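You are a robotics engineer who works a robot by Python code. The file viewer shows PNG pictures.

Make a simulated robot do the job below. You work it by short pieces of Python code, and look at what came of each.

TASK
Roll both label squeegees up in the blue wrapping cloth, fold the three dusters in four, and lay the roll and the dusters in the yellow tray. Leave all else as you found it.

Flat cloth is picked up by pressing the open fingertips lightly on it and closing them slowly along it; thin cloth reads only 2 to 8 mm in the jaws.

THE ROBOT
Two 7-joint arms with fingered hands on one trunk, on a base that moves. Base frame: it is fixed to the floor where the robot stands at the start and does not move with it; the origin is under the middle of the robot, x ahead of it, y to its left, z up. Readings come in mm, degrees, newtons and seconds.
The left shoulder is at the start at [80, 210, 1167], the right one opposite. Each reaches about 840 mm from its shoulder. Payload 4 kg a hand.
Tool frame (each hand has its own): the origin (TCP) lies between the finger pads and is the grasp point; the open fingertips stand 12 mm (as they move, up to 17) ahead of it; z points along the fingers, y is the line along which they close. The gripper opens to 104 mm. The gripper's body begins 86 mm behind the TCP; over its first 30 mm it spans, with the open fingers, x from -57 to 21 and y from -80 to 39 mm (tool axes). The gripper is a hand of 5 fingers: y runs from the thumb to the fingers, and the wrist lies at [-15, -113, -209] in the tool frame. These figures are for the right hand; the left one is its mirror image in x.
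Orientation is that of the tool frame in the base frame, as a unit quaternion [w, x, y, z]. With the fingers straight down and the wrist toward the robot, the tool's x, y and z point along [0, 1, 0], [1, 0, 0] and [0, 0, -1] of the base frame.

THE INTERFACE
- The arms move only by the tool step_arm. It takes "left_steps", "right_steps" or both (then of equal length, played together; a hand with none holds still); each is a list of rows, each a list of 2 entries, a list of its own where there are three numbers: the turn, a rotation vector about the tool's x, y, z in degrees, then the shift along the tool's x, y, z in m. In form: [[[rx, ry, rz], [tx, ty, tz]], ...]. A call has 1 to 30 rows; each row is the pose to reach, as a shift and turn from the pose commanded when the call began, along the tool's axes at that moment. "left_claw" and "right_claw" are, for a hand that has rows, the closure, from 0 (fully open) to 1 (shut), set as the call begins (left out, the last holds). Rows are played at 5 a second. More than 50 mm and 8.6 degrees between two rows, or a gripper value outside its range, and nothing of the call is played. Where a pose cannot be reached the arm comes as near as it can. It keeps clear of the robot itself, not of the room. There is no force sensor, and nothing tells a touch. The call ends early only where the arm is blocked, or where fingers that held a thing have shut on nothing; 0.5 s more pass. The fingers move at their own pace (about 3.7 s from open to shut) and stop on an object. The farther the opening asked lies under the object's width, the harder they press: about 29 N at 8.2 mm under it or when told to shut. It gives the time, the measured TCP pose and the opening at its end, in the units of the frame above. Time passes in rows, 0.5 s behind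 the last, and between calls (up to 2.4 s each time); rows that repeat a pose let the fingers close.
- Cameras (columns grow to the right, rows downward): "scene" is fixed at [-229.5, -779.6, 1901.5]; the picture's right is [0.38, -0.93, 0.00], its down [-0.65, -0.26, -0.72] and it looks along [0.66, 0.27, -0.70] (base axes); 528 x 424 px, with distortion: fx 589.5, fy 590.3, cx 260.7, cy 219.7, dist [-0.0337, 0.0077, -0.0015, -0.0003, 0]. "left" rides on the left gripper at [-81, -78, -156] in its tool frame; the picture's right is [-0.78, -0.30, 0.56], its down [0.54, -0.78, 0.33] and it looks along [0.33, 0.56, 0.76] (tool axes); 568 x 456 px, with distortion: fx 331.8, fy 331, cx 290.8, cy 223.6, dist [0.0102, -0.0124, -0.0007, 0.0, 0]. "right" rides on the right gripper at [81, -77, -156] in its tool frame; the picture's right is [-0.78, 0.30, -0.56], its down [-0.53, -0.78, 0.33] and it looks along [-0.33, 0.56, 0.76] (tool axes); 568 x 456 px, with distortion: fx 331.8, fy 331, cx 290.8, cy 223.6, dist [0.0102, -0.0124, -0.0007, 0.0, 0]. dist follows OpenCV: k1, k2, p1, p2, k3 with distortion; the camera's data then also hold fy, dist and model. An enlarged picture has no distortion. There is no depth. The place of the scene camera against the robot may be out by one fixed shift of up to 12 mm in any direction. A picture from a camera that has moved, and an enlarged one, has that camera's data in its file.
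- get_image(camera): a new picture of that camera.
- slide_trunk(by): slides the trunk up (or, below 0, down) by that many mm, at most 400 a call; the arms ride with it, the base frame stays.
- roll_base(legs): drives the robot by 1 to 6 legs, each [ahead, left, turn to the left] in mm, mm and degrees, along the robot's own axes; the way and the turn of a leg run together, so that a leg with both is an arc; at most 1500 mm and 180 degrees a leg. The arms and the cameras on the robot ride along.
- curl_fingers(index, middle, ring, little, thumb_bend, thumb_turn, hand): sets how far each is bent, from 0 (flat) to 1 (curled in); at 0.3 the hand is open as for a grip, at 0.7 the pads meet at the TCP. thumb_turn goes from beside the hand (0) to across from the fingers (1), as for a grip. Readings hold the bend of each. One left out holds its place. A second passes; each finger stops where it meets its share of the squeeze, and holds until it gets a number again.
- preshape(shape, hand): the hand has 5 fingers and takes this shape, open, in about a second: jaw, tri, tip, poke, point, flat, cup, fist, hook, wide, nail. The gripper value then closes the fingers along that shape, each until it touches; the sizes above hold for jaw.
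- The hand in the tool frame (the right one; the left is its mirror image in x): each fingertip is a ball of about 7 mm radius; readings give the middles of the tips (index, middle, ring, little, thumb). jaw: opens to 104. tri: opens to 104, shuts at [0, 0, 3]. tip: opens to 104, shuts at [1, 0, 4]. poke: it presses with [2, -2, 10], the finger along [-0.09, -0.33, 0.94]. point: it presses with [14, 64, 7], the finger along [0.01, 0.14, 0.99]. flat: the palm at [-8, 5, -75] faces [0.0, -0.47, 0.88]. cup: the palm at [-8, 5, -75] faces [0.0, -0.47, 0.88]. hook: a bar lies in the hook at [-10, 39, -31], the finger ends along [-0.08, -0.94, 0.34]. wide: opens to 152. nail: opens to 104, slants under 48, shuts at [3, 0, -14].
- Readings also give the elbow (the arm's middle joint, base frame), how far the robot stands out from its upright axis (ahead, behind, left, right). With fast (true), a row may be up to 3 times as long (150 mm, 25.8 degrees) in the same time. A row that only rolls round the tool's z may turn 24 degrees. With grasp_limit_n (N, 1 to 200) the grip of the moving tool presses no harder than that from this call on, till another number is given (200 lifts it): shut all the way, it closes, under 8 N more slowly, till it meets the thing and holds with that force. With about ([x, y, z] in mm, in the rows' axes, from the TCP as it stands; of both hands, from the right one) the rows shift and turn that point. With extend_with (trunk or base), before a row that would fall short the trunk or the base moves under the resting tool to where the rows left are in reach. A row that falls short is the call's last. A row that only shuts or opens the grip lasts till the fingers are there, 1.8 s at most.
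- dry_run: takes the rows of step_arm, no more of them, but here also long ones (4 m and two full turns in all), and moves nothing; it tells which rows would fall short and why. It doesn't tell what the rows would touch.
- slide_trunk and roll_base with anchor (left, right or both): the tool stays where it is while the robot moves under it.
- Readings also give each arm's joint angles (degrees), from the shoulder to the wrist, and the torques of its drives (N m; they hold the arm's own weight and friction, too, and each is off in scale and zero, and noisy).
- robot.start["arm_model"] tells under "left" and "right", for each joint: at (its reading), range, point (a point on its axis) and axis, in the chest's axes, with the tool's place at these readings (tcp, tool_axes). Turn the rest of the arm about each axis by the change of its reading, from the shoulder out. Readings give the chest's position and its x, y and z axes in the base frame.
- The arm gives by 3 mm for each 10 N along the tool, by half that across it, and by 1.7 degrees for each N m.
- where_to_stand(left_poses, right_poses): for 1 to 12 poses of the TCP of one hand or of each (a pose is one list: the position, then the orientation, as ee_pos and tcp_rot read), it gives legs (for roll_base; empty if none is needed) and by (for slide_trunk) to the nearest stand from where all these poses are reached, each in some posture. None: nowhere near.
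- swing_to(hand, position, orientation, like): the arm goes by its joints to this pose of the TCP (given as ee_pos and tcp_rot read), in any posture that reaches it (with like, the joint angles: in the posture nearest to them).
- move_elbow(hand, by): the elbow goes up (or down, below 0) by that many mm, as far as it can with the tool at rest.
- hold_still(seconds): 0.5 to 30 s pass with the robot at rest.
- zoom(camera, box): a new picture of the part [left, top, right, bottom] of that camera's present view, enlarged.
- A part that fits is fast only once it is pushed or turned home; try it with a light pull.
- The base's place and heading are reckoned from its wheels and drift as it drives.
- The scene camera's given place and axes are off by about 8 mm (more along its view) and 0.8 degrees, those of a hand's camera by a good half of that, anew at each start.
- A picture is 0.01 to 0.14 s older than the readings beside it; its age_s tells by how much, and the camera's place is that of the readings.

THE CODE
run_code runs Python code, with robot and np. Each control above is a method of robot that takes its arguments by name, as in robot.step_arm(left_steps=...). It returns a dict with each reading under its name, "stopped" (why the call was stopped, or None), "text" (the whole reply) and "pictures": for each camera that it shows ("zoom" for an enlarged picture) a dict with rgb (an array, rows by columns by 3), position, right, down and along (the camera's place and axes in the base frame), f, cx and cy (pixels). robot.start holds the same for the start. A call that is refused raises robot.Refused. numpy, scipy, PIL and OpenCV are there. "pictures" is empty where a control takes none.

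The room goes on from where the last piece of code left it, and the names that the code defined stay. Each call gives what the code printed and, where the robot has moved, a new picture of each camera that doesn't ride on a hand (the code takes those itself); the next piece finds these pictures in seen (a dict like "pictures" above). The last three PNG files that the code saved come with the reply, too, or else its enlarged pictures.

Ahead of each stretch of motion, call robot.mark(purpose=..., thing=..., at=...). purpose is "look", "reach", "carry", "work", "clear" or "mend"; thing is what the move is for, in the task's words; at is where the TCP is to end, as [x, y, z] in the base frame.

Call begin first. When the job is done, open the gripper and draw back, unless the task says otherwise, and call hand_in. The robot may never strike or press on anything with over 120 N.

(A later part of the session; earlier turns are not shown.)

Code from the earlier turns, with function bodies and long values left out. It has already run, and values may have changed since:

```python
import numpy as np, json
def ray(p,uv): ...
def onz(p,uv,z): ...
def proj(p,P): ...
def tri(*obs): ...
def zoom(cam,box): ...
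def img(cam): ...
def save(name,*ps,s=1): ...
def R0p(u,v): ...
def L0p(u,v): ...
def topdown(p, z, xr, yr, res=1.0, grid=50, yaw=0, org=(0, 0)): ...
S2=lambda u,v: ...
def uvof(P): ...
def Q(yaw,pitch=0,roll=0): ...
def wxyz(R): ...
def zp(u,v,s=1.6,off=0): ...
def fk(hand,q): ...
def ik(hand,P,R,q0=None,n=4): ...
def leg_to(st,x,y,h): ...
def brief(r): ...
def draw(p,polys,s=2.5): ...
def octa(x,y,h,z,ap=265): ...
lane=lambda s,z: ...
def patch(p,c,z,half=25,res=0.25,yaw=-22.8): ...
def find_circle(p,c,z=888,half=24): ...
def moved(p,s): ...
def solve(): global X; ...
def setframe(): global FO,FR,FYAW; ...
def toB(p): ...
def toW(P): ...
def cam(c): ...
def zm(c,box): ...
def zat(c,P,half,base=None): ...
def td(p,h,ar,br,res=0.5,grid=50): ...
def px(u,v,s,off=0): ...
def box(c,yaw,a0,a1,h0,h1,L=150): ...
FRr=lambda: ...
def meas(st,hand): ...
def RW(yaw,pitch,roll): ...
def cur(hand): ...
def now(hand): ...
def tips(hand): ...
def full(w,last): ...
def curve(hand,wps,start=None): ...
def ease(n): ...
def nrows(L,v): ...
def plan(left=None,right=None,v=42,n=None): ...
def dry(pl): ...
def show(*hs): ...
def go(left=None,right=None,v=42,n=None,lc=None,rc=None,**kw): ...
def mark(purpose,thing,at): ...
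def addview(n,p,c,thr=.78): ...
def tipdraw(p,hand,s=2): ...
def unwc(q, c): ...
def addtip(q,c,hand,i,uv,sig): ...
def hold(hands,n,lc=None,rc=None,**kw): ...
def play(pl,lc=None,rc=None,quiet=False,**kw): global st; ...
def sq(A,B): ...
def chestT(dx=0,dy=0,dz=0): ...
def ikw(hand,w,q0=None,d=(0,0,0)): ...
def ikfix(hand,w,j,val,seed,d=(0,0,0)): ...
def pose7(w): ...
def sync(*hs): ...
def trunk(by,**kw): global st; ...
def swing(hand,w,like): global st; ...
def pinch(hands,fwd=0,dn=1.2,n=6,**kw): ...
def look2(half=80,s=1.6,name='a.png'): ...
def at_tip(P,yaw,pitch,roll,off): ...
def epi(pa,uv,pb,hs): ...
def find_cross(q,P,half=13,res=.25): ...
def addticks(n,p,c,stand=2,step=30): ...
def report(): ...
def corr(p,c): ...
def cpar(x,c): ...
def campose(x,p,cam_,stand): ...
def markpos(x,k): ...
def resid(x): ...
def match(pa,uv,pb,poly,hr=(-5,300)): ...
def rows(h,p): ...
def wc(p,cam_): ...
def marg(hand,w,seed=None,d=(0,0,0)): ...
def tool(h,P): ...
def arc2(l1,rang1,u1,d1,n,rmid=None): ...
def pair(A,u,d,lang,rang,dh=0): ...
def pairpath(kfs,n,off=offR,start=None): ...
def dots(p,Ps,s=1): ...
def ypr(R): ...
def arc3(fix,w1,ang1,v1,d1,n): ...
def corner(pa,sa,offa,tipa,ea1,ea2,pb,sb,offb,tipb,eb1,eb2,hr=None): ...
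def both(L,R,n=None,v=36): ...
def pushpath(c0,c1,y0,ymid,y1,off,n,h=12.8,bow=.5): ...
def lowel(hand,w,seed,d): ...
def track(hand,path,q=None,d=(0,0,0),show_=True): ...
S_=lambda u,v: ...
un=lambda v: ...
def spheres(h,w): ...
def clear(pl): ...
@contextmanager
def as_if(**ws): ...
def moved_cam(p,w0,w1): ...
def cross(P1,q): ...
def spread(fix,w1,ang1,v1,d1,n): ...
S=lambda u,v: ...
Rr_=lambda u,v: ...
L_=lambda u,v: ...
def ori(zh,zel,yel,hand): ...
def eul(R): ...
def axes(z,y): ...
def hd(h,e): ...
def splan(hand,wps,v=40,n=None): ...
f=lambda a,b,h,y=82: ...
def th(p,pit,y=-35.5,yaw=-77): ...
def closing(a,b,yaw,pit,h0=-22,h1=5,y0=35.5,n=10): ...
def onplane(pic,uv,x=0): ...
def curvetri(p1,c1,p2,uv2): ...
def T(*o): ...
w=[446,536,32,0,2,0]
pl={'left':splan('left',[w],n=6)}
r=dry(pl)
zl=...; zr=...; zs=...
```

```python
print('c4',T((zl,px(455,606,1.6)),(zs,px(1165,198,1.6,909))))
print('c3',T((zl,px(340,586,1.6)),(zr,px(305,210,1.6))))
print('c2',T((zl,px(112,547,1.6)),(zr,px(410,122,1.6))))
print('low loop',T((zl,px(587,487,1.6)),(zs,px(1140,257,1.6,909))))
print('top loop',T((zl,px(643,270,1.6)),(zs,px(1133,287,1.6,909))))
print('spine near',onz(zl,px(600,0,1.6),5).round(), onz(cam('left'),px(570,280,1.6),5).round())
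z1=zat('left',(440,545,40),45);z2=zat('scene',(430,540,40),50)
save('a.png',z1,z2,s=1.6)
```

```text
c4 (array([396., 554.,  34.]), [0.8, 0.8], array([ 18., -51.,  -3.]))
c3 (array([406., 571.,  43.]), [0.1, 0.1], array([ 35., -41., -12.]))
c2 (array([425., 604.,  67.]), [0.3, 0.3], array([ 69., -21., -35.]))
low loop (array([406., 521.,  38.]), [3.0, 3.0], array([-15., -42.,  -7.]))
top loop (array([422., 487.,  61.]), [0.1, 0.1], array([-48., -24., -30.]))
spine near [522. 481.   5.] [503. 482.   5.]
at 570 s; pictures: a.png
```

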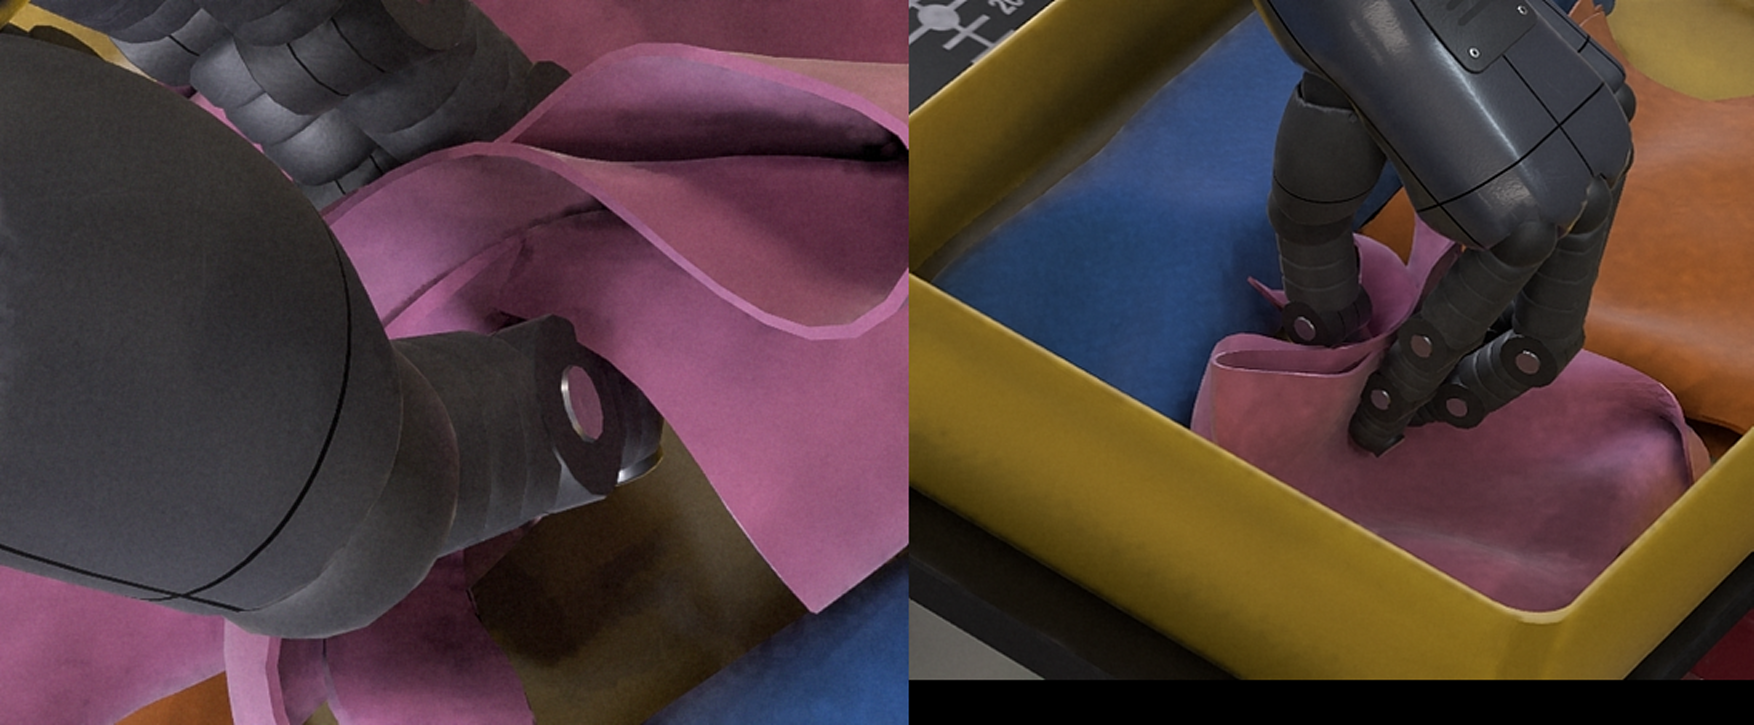

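```python
w=[451,536,32,0,4,0]
pl={'left':splan('left',[w],n=5)}
mark('clear','pink duster',w)
play(pl,lc=.70)
zl=zat('left',(440,540,30),95);zs=zat('scene',(460,540,30),110);zr=zat('right',(460,540,50),130)
save('a.png',zl,zs,s=1.6)
save('b.png',zat('left',(425,545,35),50),zr,s=1.6)
print(tips('left').round())
```

```text
t=571.7 left now [452.6 535.   31.4   0.1   3.9   0.2] err [ 1.6 -1.  -0.6] open 33.1
[[476. 529.  30.]
 [476. 546.  29.]
 [475. 562.  34.]
 [476. 578.  45.]
 [430. 535.  27.]]
at 572 s; pictures: scene, a.png, b.png
```

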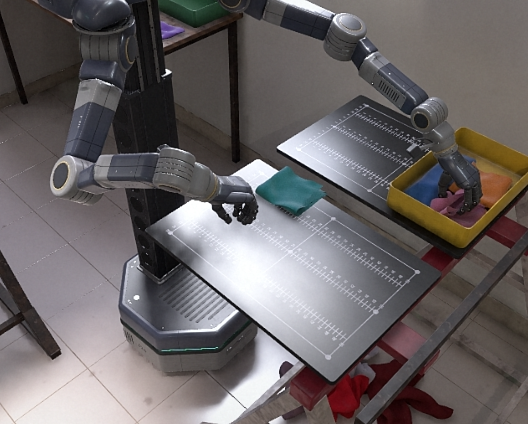

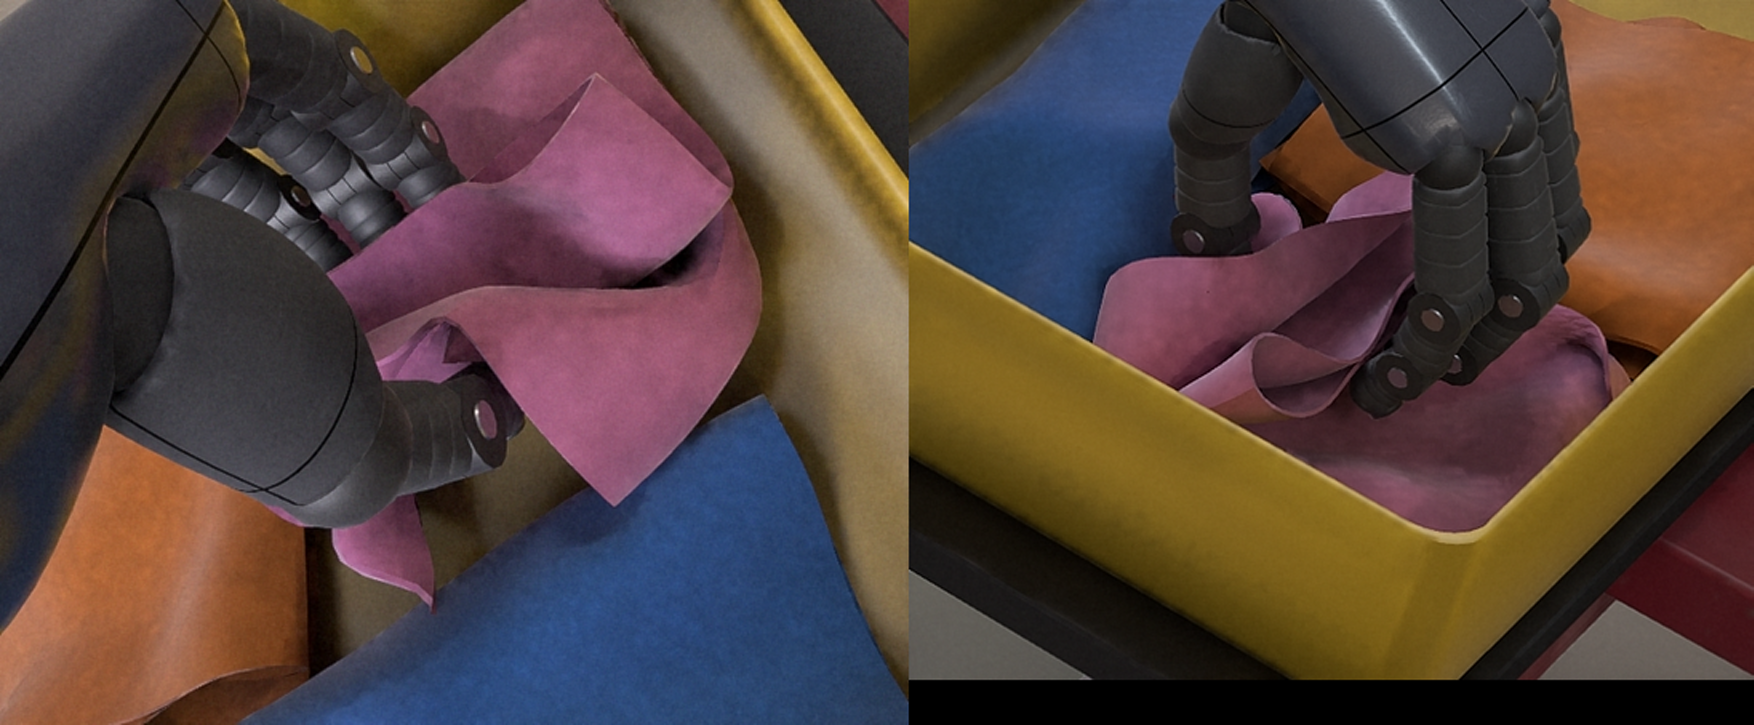

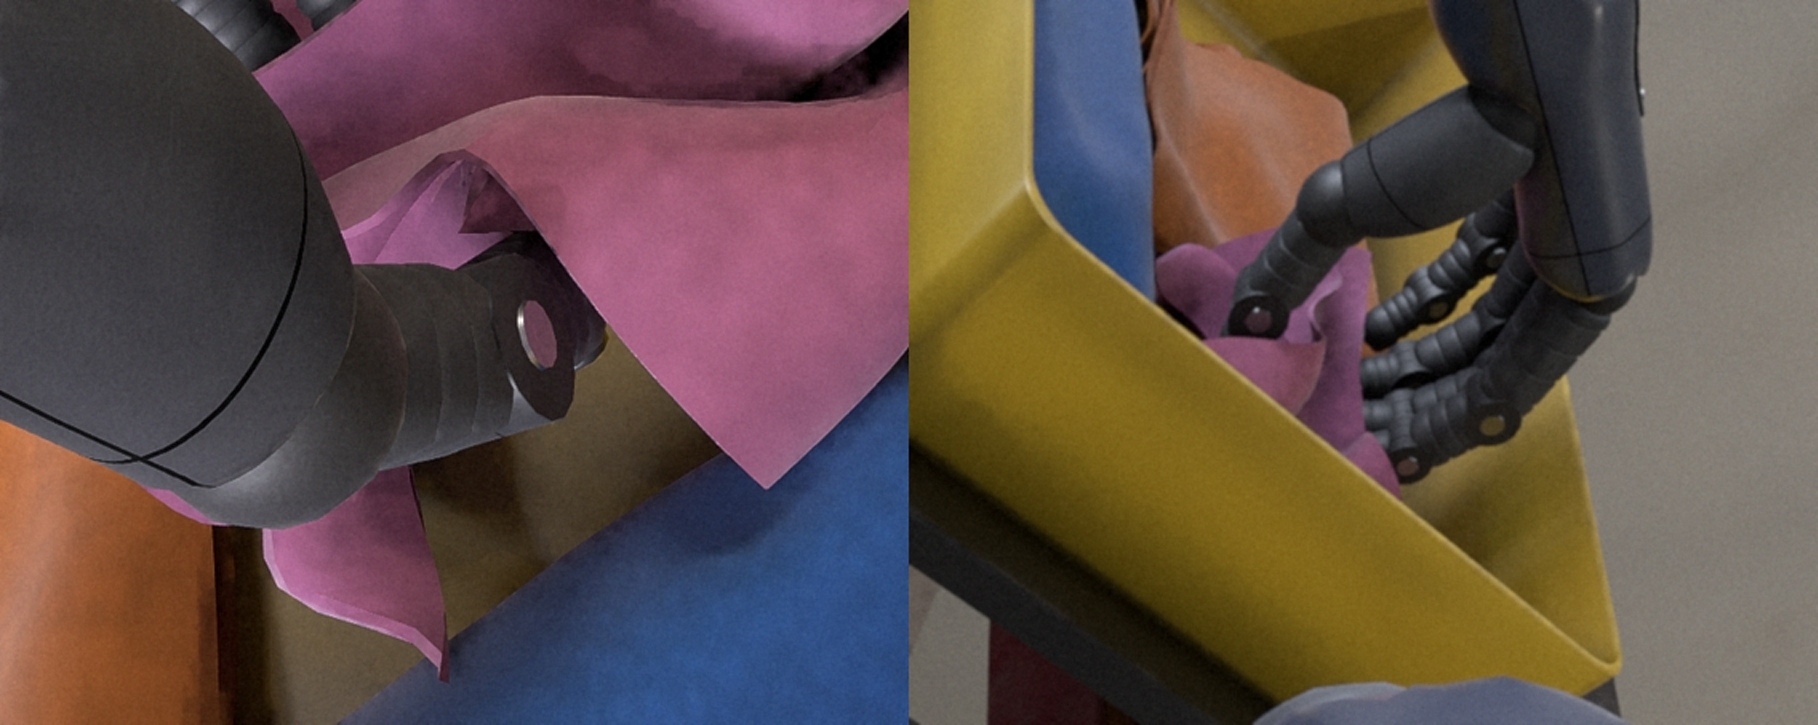

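```python
for uv in [(1112,275),(1125,264),(1100,310)]:
    print('low loop',T((zl,px(615,505,1.6)),(zs,px(*uv,1.6,909))))
print('top loop',T((zl,px(597,75,1.6)),(zs,px(1300,415,1.6,909))),T((zl,px(597,75,1.6)),(zs,px(1257,340,1.6,909))))
print('c4',[onz(zl,px(434,610,1.6),h).round() for h in (40,34,28,22)])
print('c4 top',T((zl,px(338,555,1.6)),(zs,px(1262,193,1.6,909))))
print('apex',[onz(zl,px(445,320,1.6),h).round() for h in (50,40,30)])
print('roll edge',[onz(zl,px(*uv,1.6),25).round() for uv in [(765,397),(600,482),(440,595),(250,720)]])
save('a.png',zat('scene',(430,560,35),50),zat('right',(440,570,45),60),s=1.6)
```

```text
low loop (array([402., 518.,  32.]), [1.6, 1.6], array([-17., -51.,  -4.]))
low loop (array([402., 518.,  35.]), [3.6, 3.6], array([-17., -50.,  -7.]))
low loop (array([403., 521.,  19.]), [1.4, 1.4], array([-14., -51.,   9.]))
top loop (array([473., 486.,  47.]), [3.7, 3.7], array([-49.,  21., -15.])) (array([458., 482.,  66.]), [3.7, 3.7], array([-53.,   7., -35.]))
c4 [array([395., 553.,  40.]), array([397., 557.,  34.]), array([398., 561.,  28.]), array([399., 565.,  22.])]
c4 top (array([414., 577.,  33.]), [0.4, 0.4], array([ 42., -38.,  -4.]))
apex [array([439., 529.,  50.]), array([444., 534.,  40.]), array([450., 540.,  30.])]
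roll edge [array([408., 486.,  25.]), array([407., 521.,  25.]), array([401., 561.,  25.]), array([394., 615.,  25.])]
at 572 s; pictures: a.png
```

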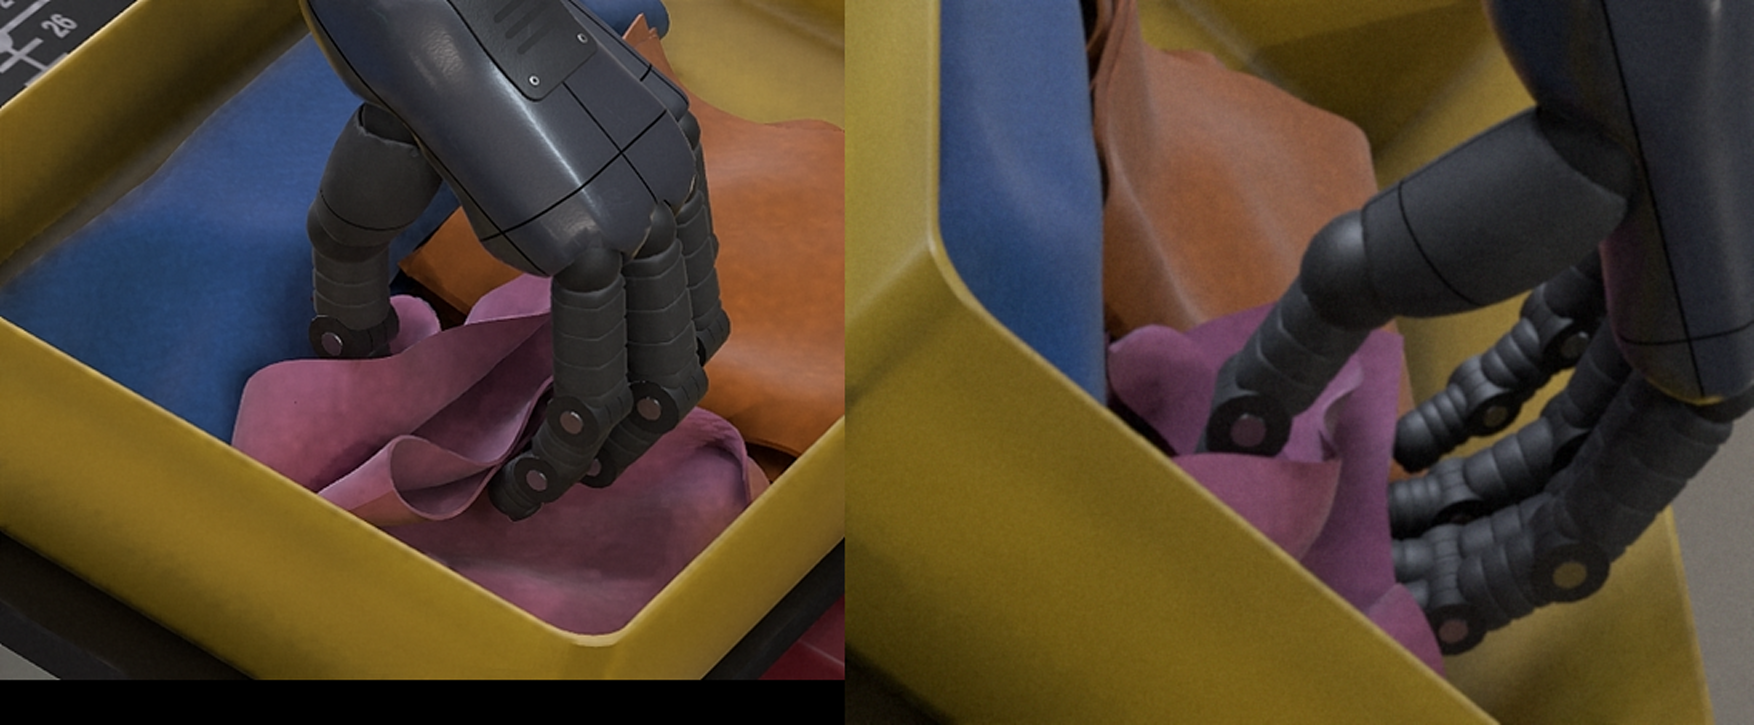

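```python
def thm(P,pit,op,yaw=0): return at_tip(np.array(P,float)-np.array([1.2,-1,-.4]),yaw,pit,0,[0,-(8+op/2),3])
w=thm((420,487,27),6,24)
pl={'left':splan('left',[thm((423,515,27),5,28),w],n=8)}
r=dry(pl);print('short' in r['text'],w.round())
if 'short' not in r['text']:
    mark('mend','pink duster',w);play(pl,lc=.77)
    zl=zat('left',(440,515,30),110);zs=zat('scene',(450,530,30),110)
    save('a.png',zl,zs,s=1.6);print(tips('left').round())
```

```text
every row is in reach
left fingertips at the last pose, as now bent (base frame): [[908.0, -815.0, 913.0], [924.0, -821.0, 913.0], [939.0, -826.0, 917.0], [953.0, -833.0, 929.0], [931.0, -773.0, 909.0]]
False [438. 488.  32.   0.   6.   0.]
t=573.9 left now [439.3 487.1  32.4   0.2   5.9   0.2] err [ 0.9 -0.9 -0.1] open 17.0
[[456. 481.  30.]
 [455. 499.  30.]
 [450. 514.  34.]
 [450. 530.  45.]
 [424. 487.  29.]]
at 574 s; pictures: scene, a.png
```

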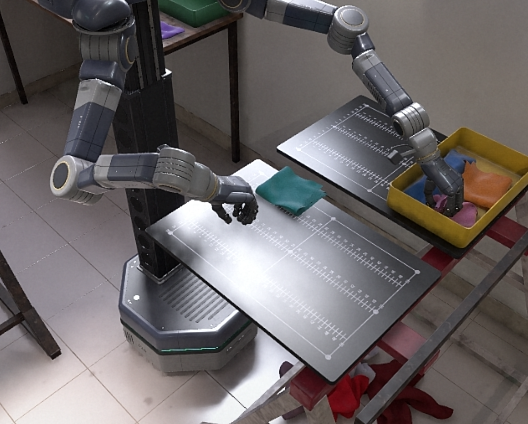

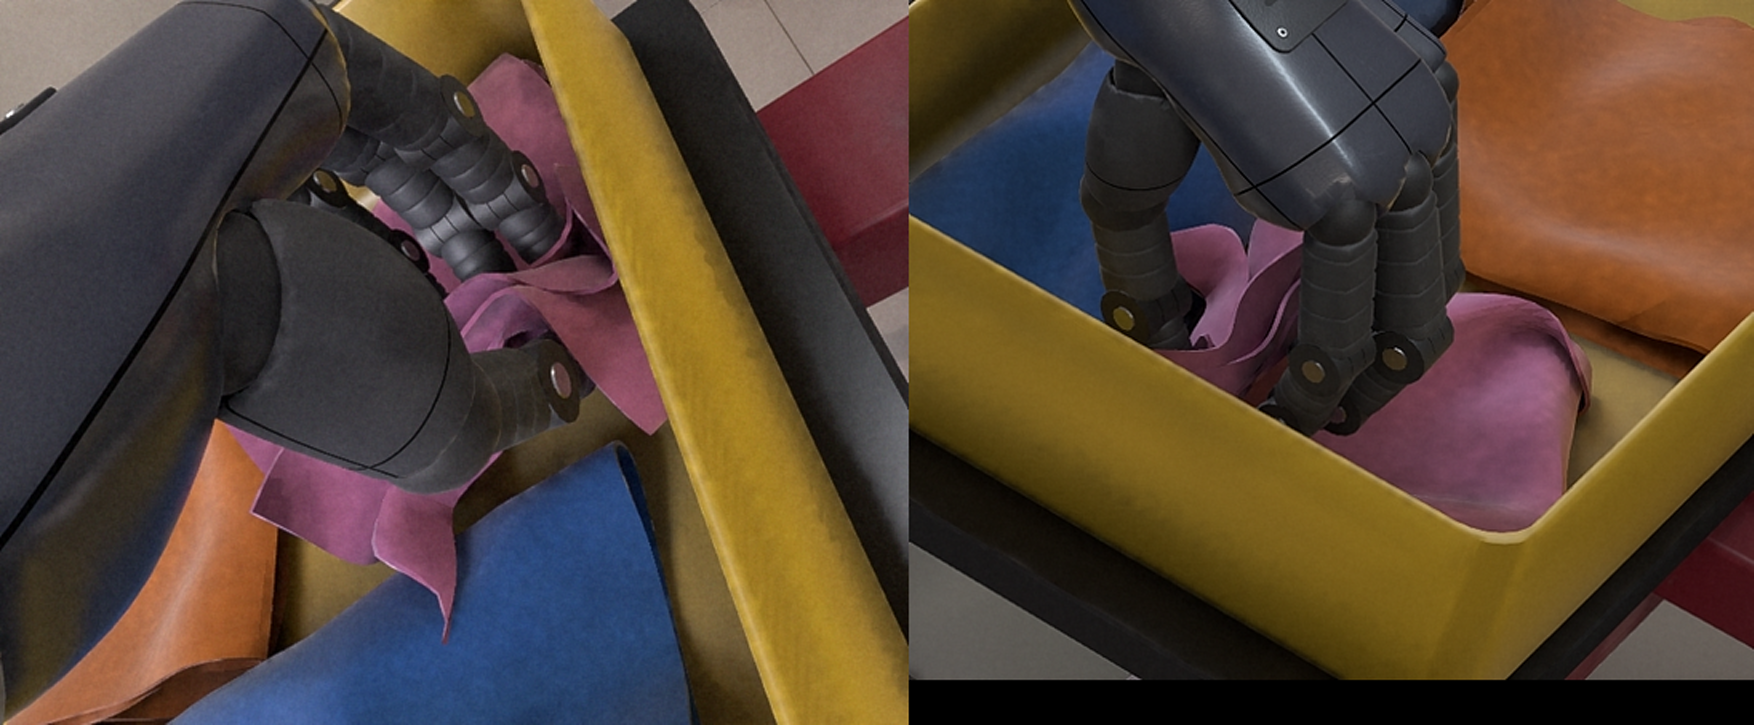

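```python
save('a.png',zat('left',(450,485,30),55),zat('scene',(440,510,35),55),s=1.6)
save('b.png',zat('right',(440,510,45),70),cam('left'),s=1.6)
```

```text
at 574 s; pictures: a.png, b.png
```

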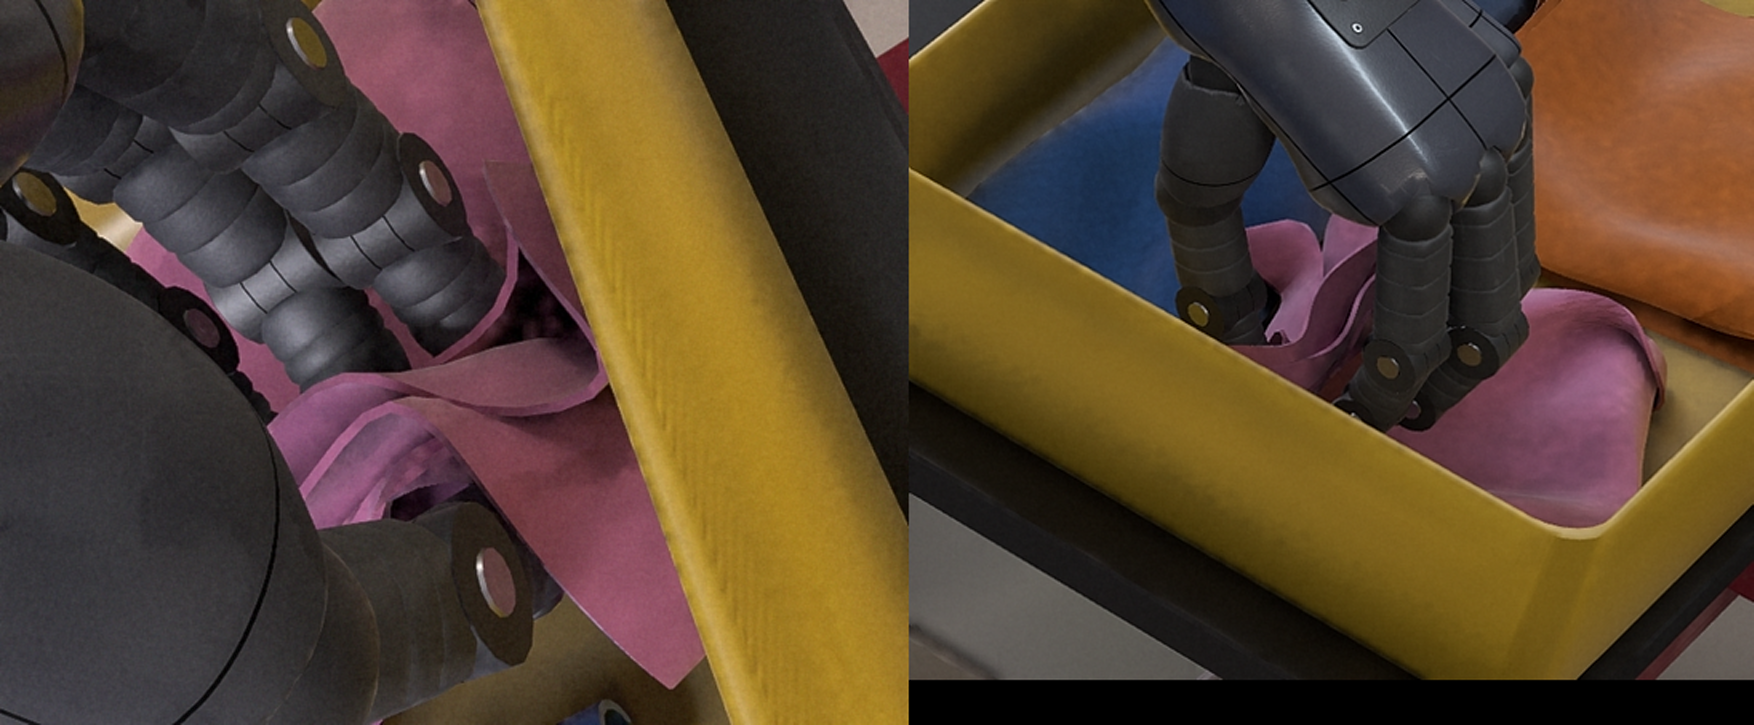

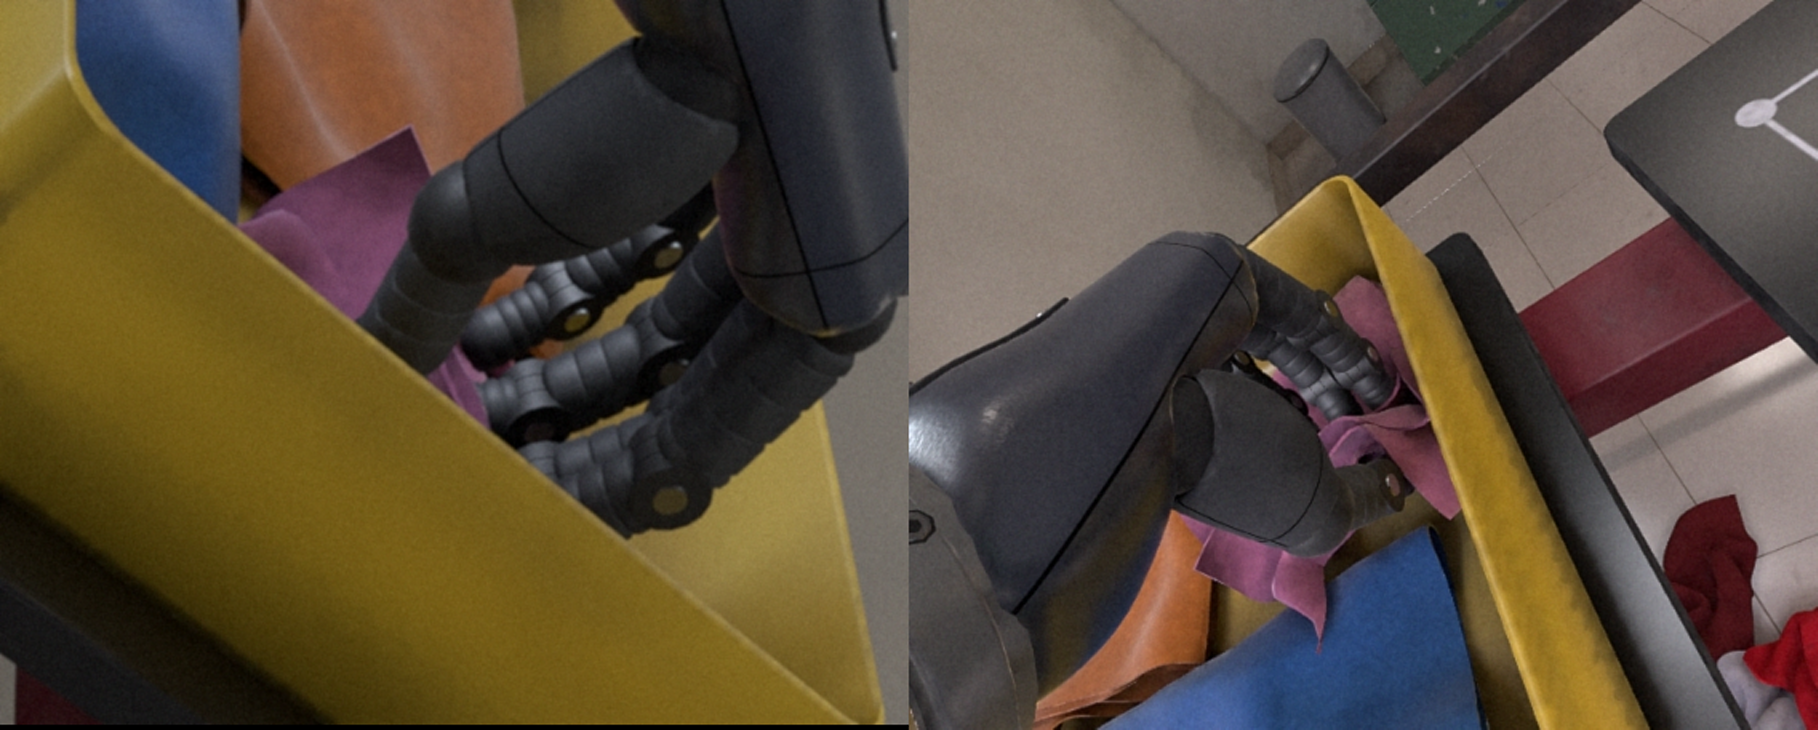

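```python
w=thm((419,522,28),12,17)
pl={'left':splan('left',[w],n=6)}
r=dry(pl);print('short' in r['text'],w.round())
if 'short' not in r['text']:
    mark('mend','pink duster',w);play(pl)
    zl=zat('left',(440,525,30),100);zs=zat('scene',(450,530,30),100)
    save('a.png',zl,zs,s=1.6);print(tips('left').round())
```

```text
every row is in reach
left fingertips at the last pose, as now bent (base frame): [[945.0, -816.0, 916.0], [961.0, -822.0, 916.0], [978.0, -823.0, 919.0], [993.0, -829.0, 932.0], [962.0, -790.0, 912.0]]
False [433. 523.  35.   0.  12.   0.]
t=575.4 left now [433.9 522.3  34.9   0.1  12.    0.3] err [ 0.6 -0.7  0.1] open 17.0
[[450. 516.  35.]
 [450. 534.  34.]
 [444. 549.  37.]
 [443. 565.  50.]
 [419. 523.  30.]]
at 575 s; pictures: scene, a.png
```

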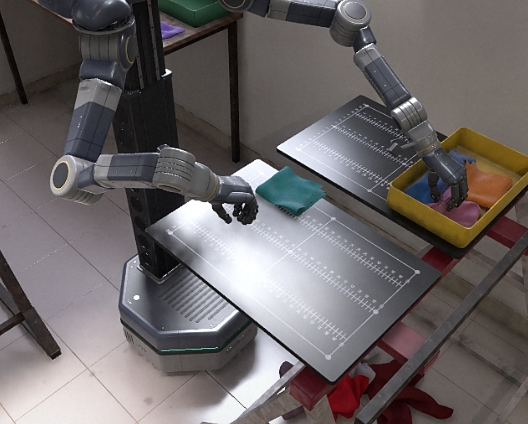

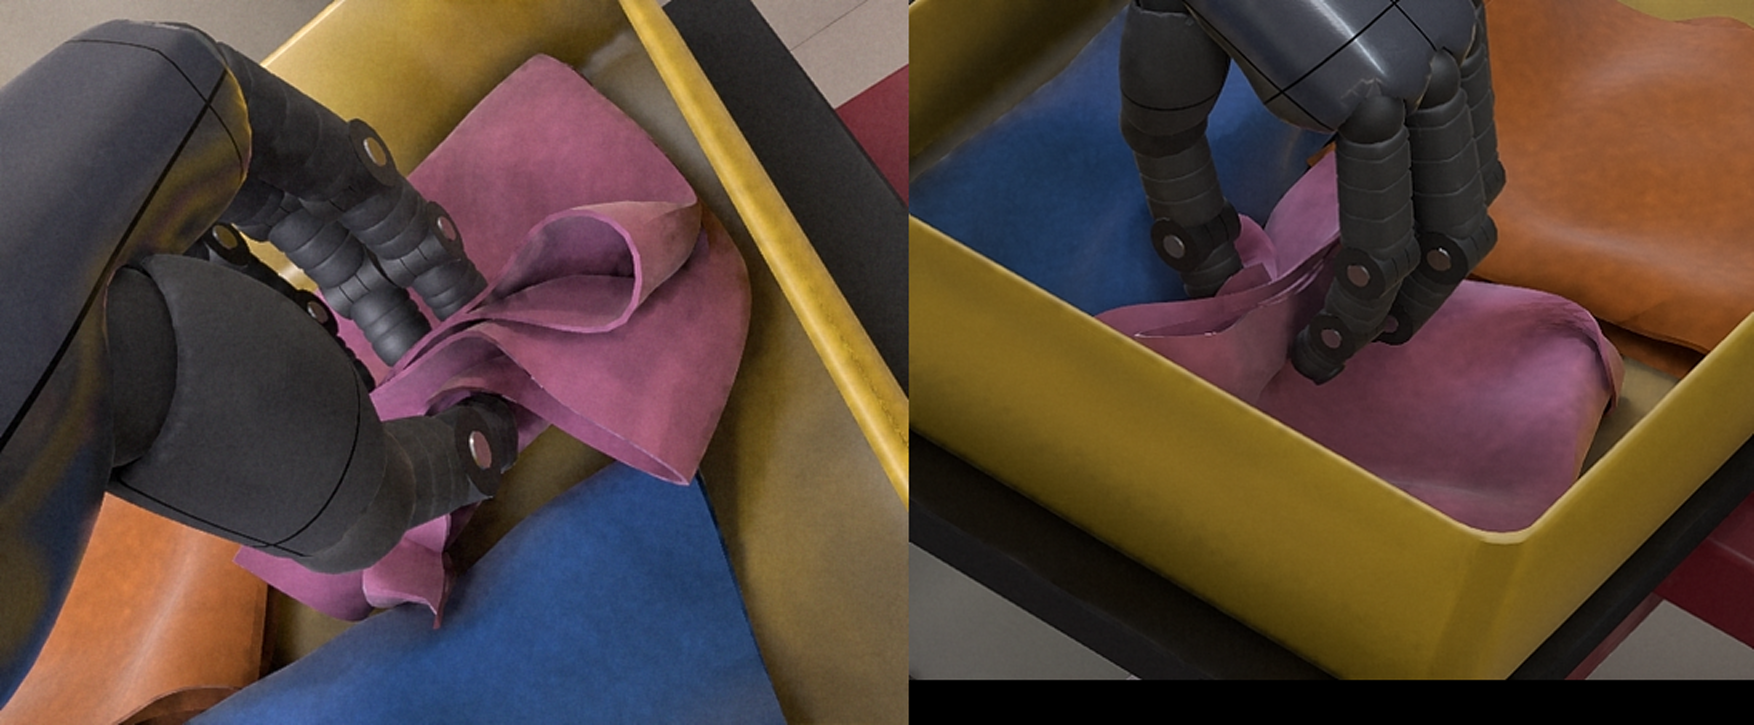

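```python
w=thm((413,588,28),18,22)
pl={'left':splan('left',[thm((416,555,28),16,20),w],n=9)}
r=dry(pl);print('short' in r['text'],w.round())
if 'short' not in r['text']:
    mark('mend','pink duster',w);play(pl,lc=.76)
    zl=zat('left',(435,560,30),110);zs=zat('scene',(450,545,30),100)
    save('a.png',zl,zs,s=1.6);print(tips('left').round())
```

```text
every row is in reach
left fingertips at the last pose, as now bent (base frame): [[1008.0, -837.0, 921.0], [1024.0, -842.0, 920.0], [1041.0, -842.0, 923.0], [1057.0, -846.0, 935.0], [1025.0, -811.0, 913.0]]
False [429. 589.  37.   0.  18.   0.]
t=578.2 left now [429.3 588.2  36.6   0.1  17.7   0.4] err [ 0.3 -0.8 -0.5] open 22.7
[[449. 582.  39.]
 [449. 599.  38.]
 [448. 615.  43.]
 [447. 630.  55.]
 [412. 588.  27.]]
at 578 s; pictures: scene, a.png
```

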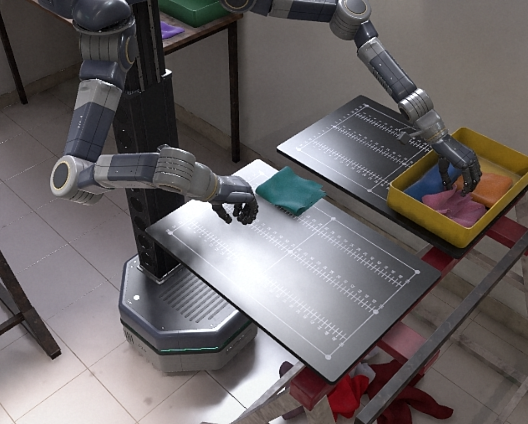

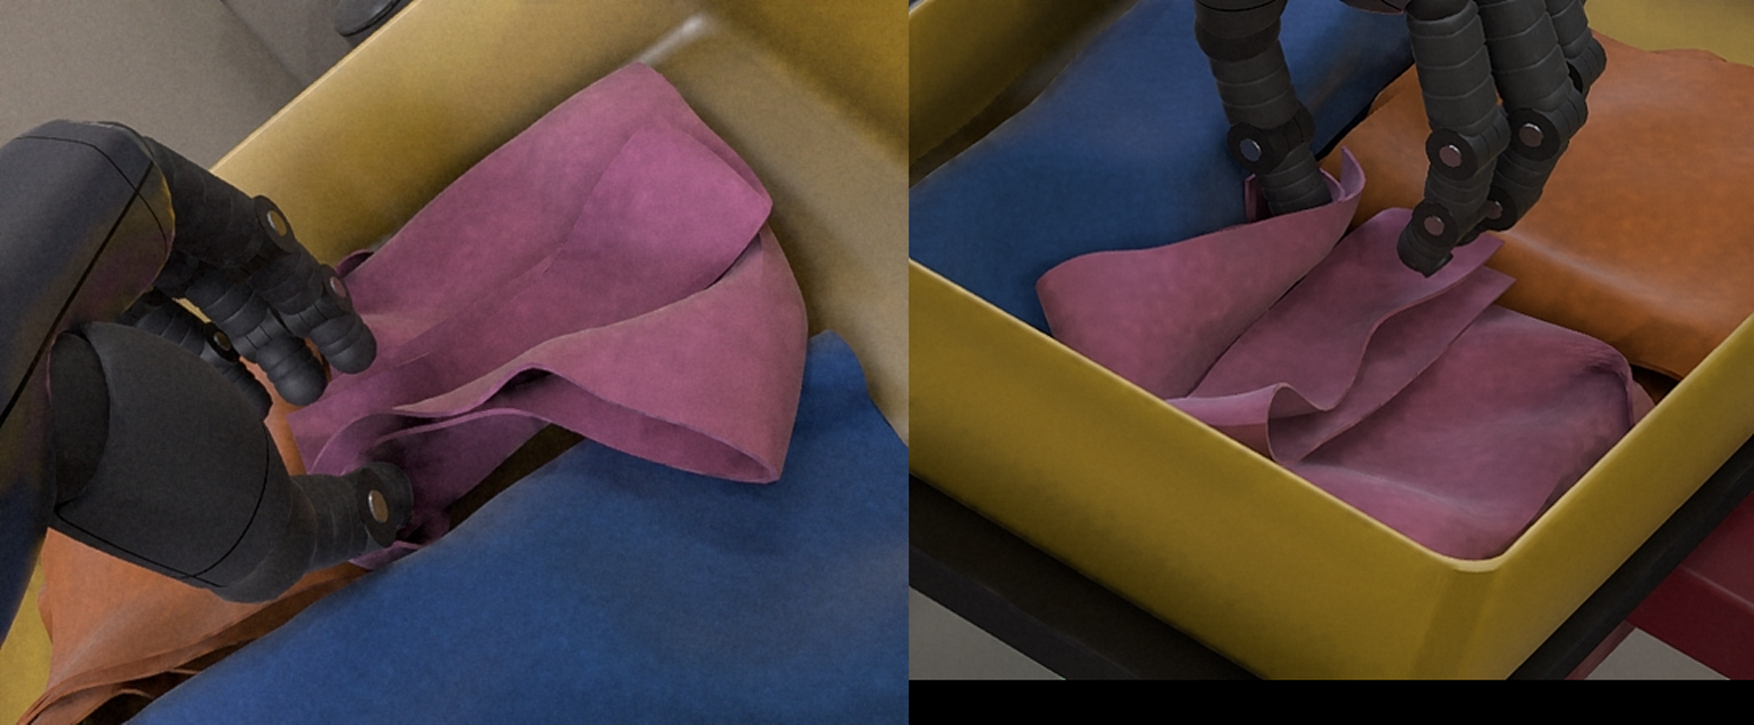

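```python
z1=zat('left',(415,585,25),45);z2=zat('scene',(420,580,30),45)
save('a.png',z1,z2,s=1.6)
save('b.png',zat('right',(450,560,40),80),s=1.6)
print('top loop',T((zl,px(645,128,1.6)),(zs,px(1272,440,1.6,909))),T((zl,px(645,128,1.6)),(zs,px(1275,390,1.6,909))))
print('low loop',T((zl,px(778,482,1.6)),(zs,px(1038,285,1.6,909))))
print('spine',onz(zl,px(640,62,1.6),8).round(),[onz(zs,px(1630,385,1.6,909),h).round() for h in (10,20)])
for nm,uv in dict(c1=(1513,280),c2=(1503,242),e1=(1400,385),e2=(1360,350),fold=(1270,320),c3=(1345,150)).items():
    print(nm,[onz(zs,px(*uv,1.6,909),h).round().tolist() for h in (15,25,35,45)])
```

```text
top loop (array([461., 494.,  37.]), [0.4, 0.4], array([-94.,  30.,   8.])) (array([454., 497.,  46.]), [3.1, 3.1], array([-91.,  26.,  -2.]))
low loop (array([377., 513.,  26.]), [1.3, 1.3], array([-75., -53.,  -6.]))
spine [528. 480.   8.] [array([507., 611.,  10.]), array([511., 600.,  20.])]
c1 [[465.0, 621.0, 15.0], [469.0, 609.0, 25.0], [472.0, 597.0, 35.0], [476.0, 586.0, 45.0]]
c2 [[454.0, 633.0, 15.0], [458.0, 621.0, 25.0], [463.0, 609.0, 35.0], [467.0, 598.0, 45.0]]
e1 [[465.0, 561.0, 15.0], [469.0, 550.0, 25.0], [473.0, 539.0, 35.0], [477.0, 527.0, 45.0]]
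e2 [[450.0, 566.0, 15.0], [454.0, 555.0, 25.0], [458.0, 543.0, 35.0], [462.0, 532.0, 45.0]]
fold [[426.0, 559.0, 15.0], [430.0, 548.0, 25.0], [434.0, 537.0, 35.0], [439.0, 525.0, 45.0]]
c3 [[402.0, 637.0, 15.0], [407.0, 625.0, 25.0], [411.0, 613.0, 35.0], [416.0, 601.0, 45.0]]
at 578 s; pictures: a.png, b.png
```

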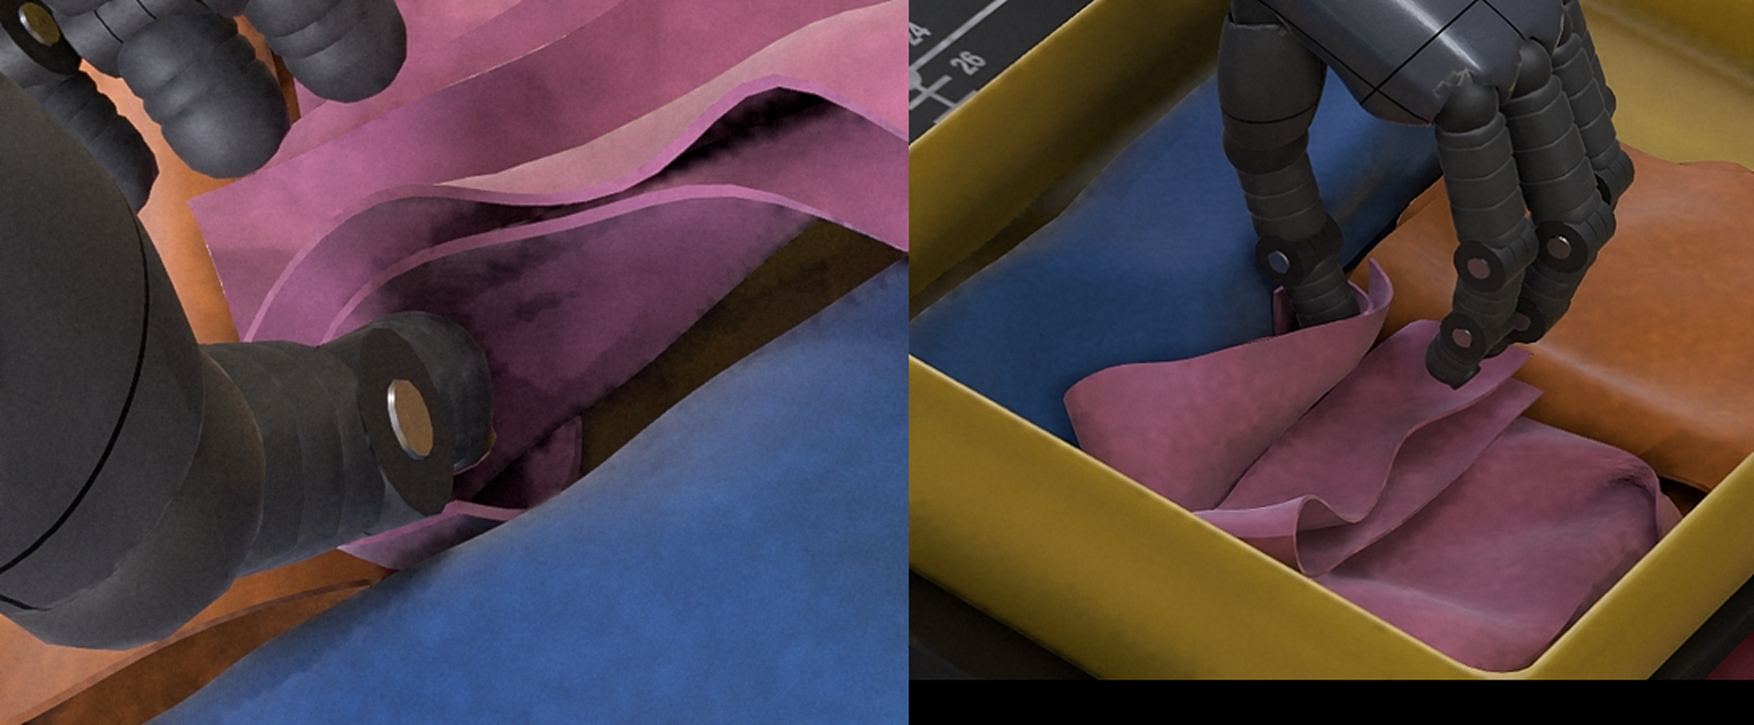

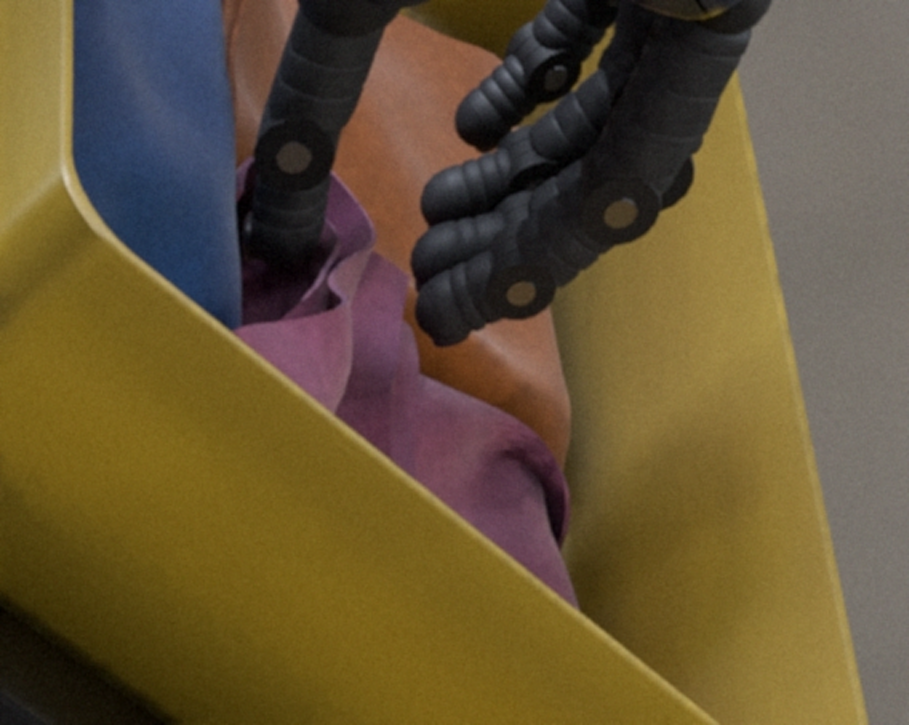

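```python
print('c2',T((z1,px(190,200,1.6)),(z2,px(1533,350,1.6,909))))
z3=zat('left',(462,530,25),60);z4=zat('scene',(462,545,25),45)
save('a.png',z3,z4,s=1.6)
```

```text
c2 (array([459., 619.,  26.]), [1.8, 1.8], array([31., 25., 19.]))
at 578 s; pictures: a.png
```

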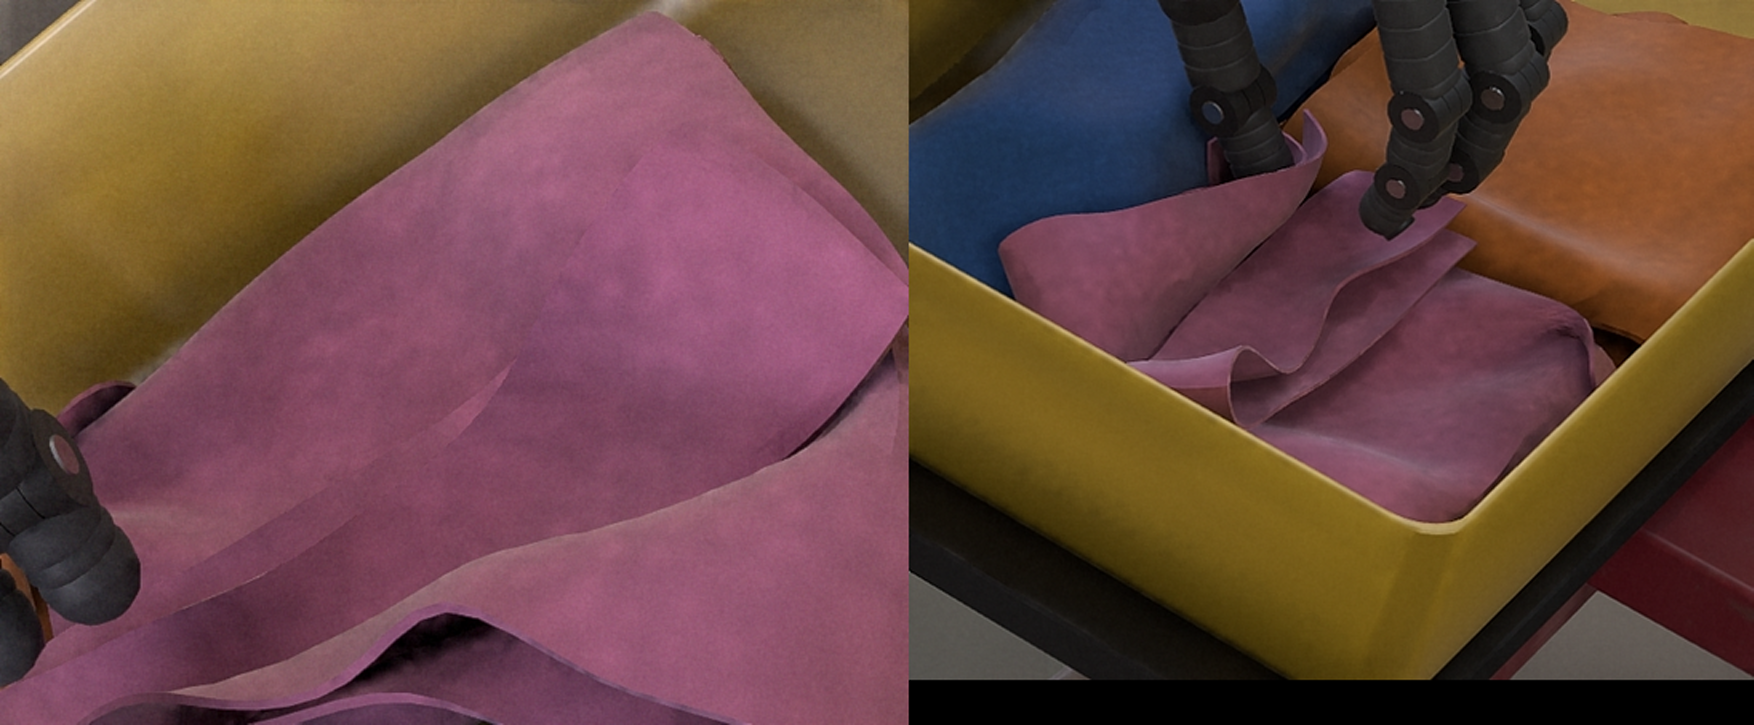

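```python
L1=[px(*uv,1.6,909) for uv in [(1476,243),(1440,282),(1400,322),(1360,355),(1310,392),(1255,425)]]
L2=[px(*uv,1.6,909) for uv in [(1466,207),(1420,240),(1380,265),(1340,290),(1325,330),(1300,368),(1275,370),(1243,347)]]
for uv in [(60,630),(170,575),(260,515),(350,470),(430,425),(510,365)]: print('L1',match(z3,px(*uv,1.6),z4,L1,(0,60)))
for uv in [(20,672),(180,610),(260,575),(360,515),(450,440),(520,350),(580,235),(650,152)]: print('L2',match(z3,px(*uv,1.6),z4,L2,(0,60)))
SP=[px(*uv,1.6,909) for uv in [(1590,330),(1590,380),(1545,420),(1510,460),(1480,505)]]
for uv in [(140,385),(270,265),(400,170),(530,85)]: print('spine',match(z3,px(*uv,1.6),z4,SP,(0,60)))
```

```text
L1 (array([467.1, 602.5,  19. ]), np.float64(0.4))
L1 (array([466.9, 583.1,  16.5]), np.float64(0.4))
L1 (array([467.2, 566.4,  16.8]), np.float64(0.2))
L1 (array([465.8, 551.5,  16. ]), np.float64(0.3))
L1 (array([464.8, 538.5,  16. ]), np.float64(0.2))
L1 (array([464.1, 525. ,  18. ]), np.float64(0.3))
L2 (array([457.7, 606.9,  24.5]), np.float64(0.1))
L2 (array([452.8, 579.7,  22.5]), np.float64(0.1))
L2 (array([451.9, 567.2,  21. ]), np.float64(0.2))
L2 (array([455.8, 552.2,  17. ]), np.float64(0.0))
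L2 (array([457.1, 536.4,  18.8]), np.float64(0.4))
L2 (array([452.7, 521.7,  29.5]), np.float64(0.1))
L2 (array([451.9, 508.4,  40.2]), np.float64(4.2))
L2 (array([452.6, 497.2,  44.2]), np.float64(16.7))
spine (array([514.7, 581.6,  15. ]), np.float64(0.3))
spine (array([516.8, 551.1,  18.5]), np.float64(0.3))
spine (array([519.4, 525.5,  17.2]), np.float64(2.5))
spine (array([517.1, 502. ,  17.8]), np.float64(44.1))
at 578 s; pictures: none, as the robot has not moved
```

```python
w=thm((407,622,35),18,22)
pl={'left':splan('left',[thm((411,605,30),18,22),w],n=6)}
r=dry(pl);print('short' in r['text'],w.round())
if 'short' not in r['text']:
    mark('mend','pink duster',w);play(pl)
    zl=zat('left',(430,580,30),100);zs=zat('scene',(440,570,30),85)
    save('a.png',zl,zs,s=1.6);print(tips('left').round())
```

```text
every row is in reach
left fingertips at the last pose, as now bent (base frame): [[1041.0, -846.0, 929.0], [1056.0, -853.0, 929.0], [1072.0, -858.0, 933.0], [1086.0, -862.0, 945.0], [1060.0, -814.0, 918.0]]
False [423. 623.  44.   0.  18.   0.]
t=579.7 left now [423.7 622.6  43.5   0.1  17.7   0.4] err [ 0.7 -0.4 -0.6] open 22.7
[[443. 617.  46.]
 [444. 633.  45.]
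 [443. 650.  50.]
 [441. 664.  62.]
 [406. 623.  34.]]
at 580 s; pictures: scene, a.png
```

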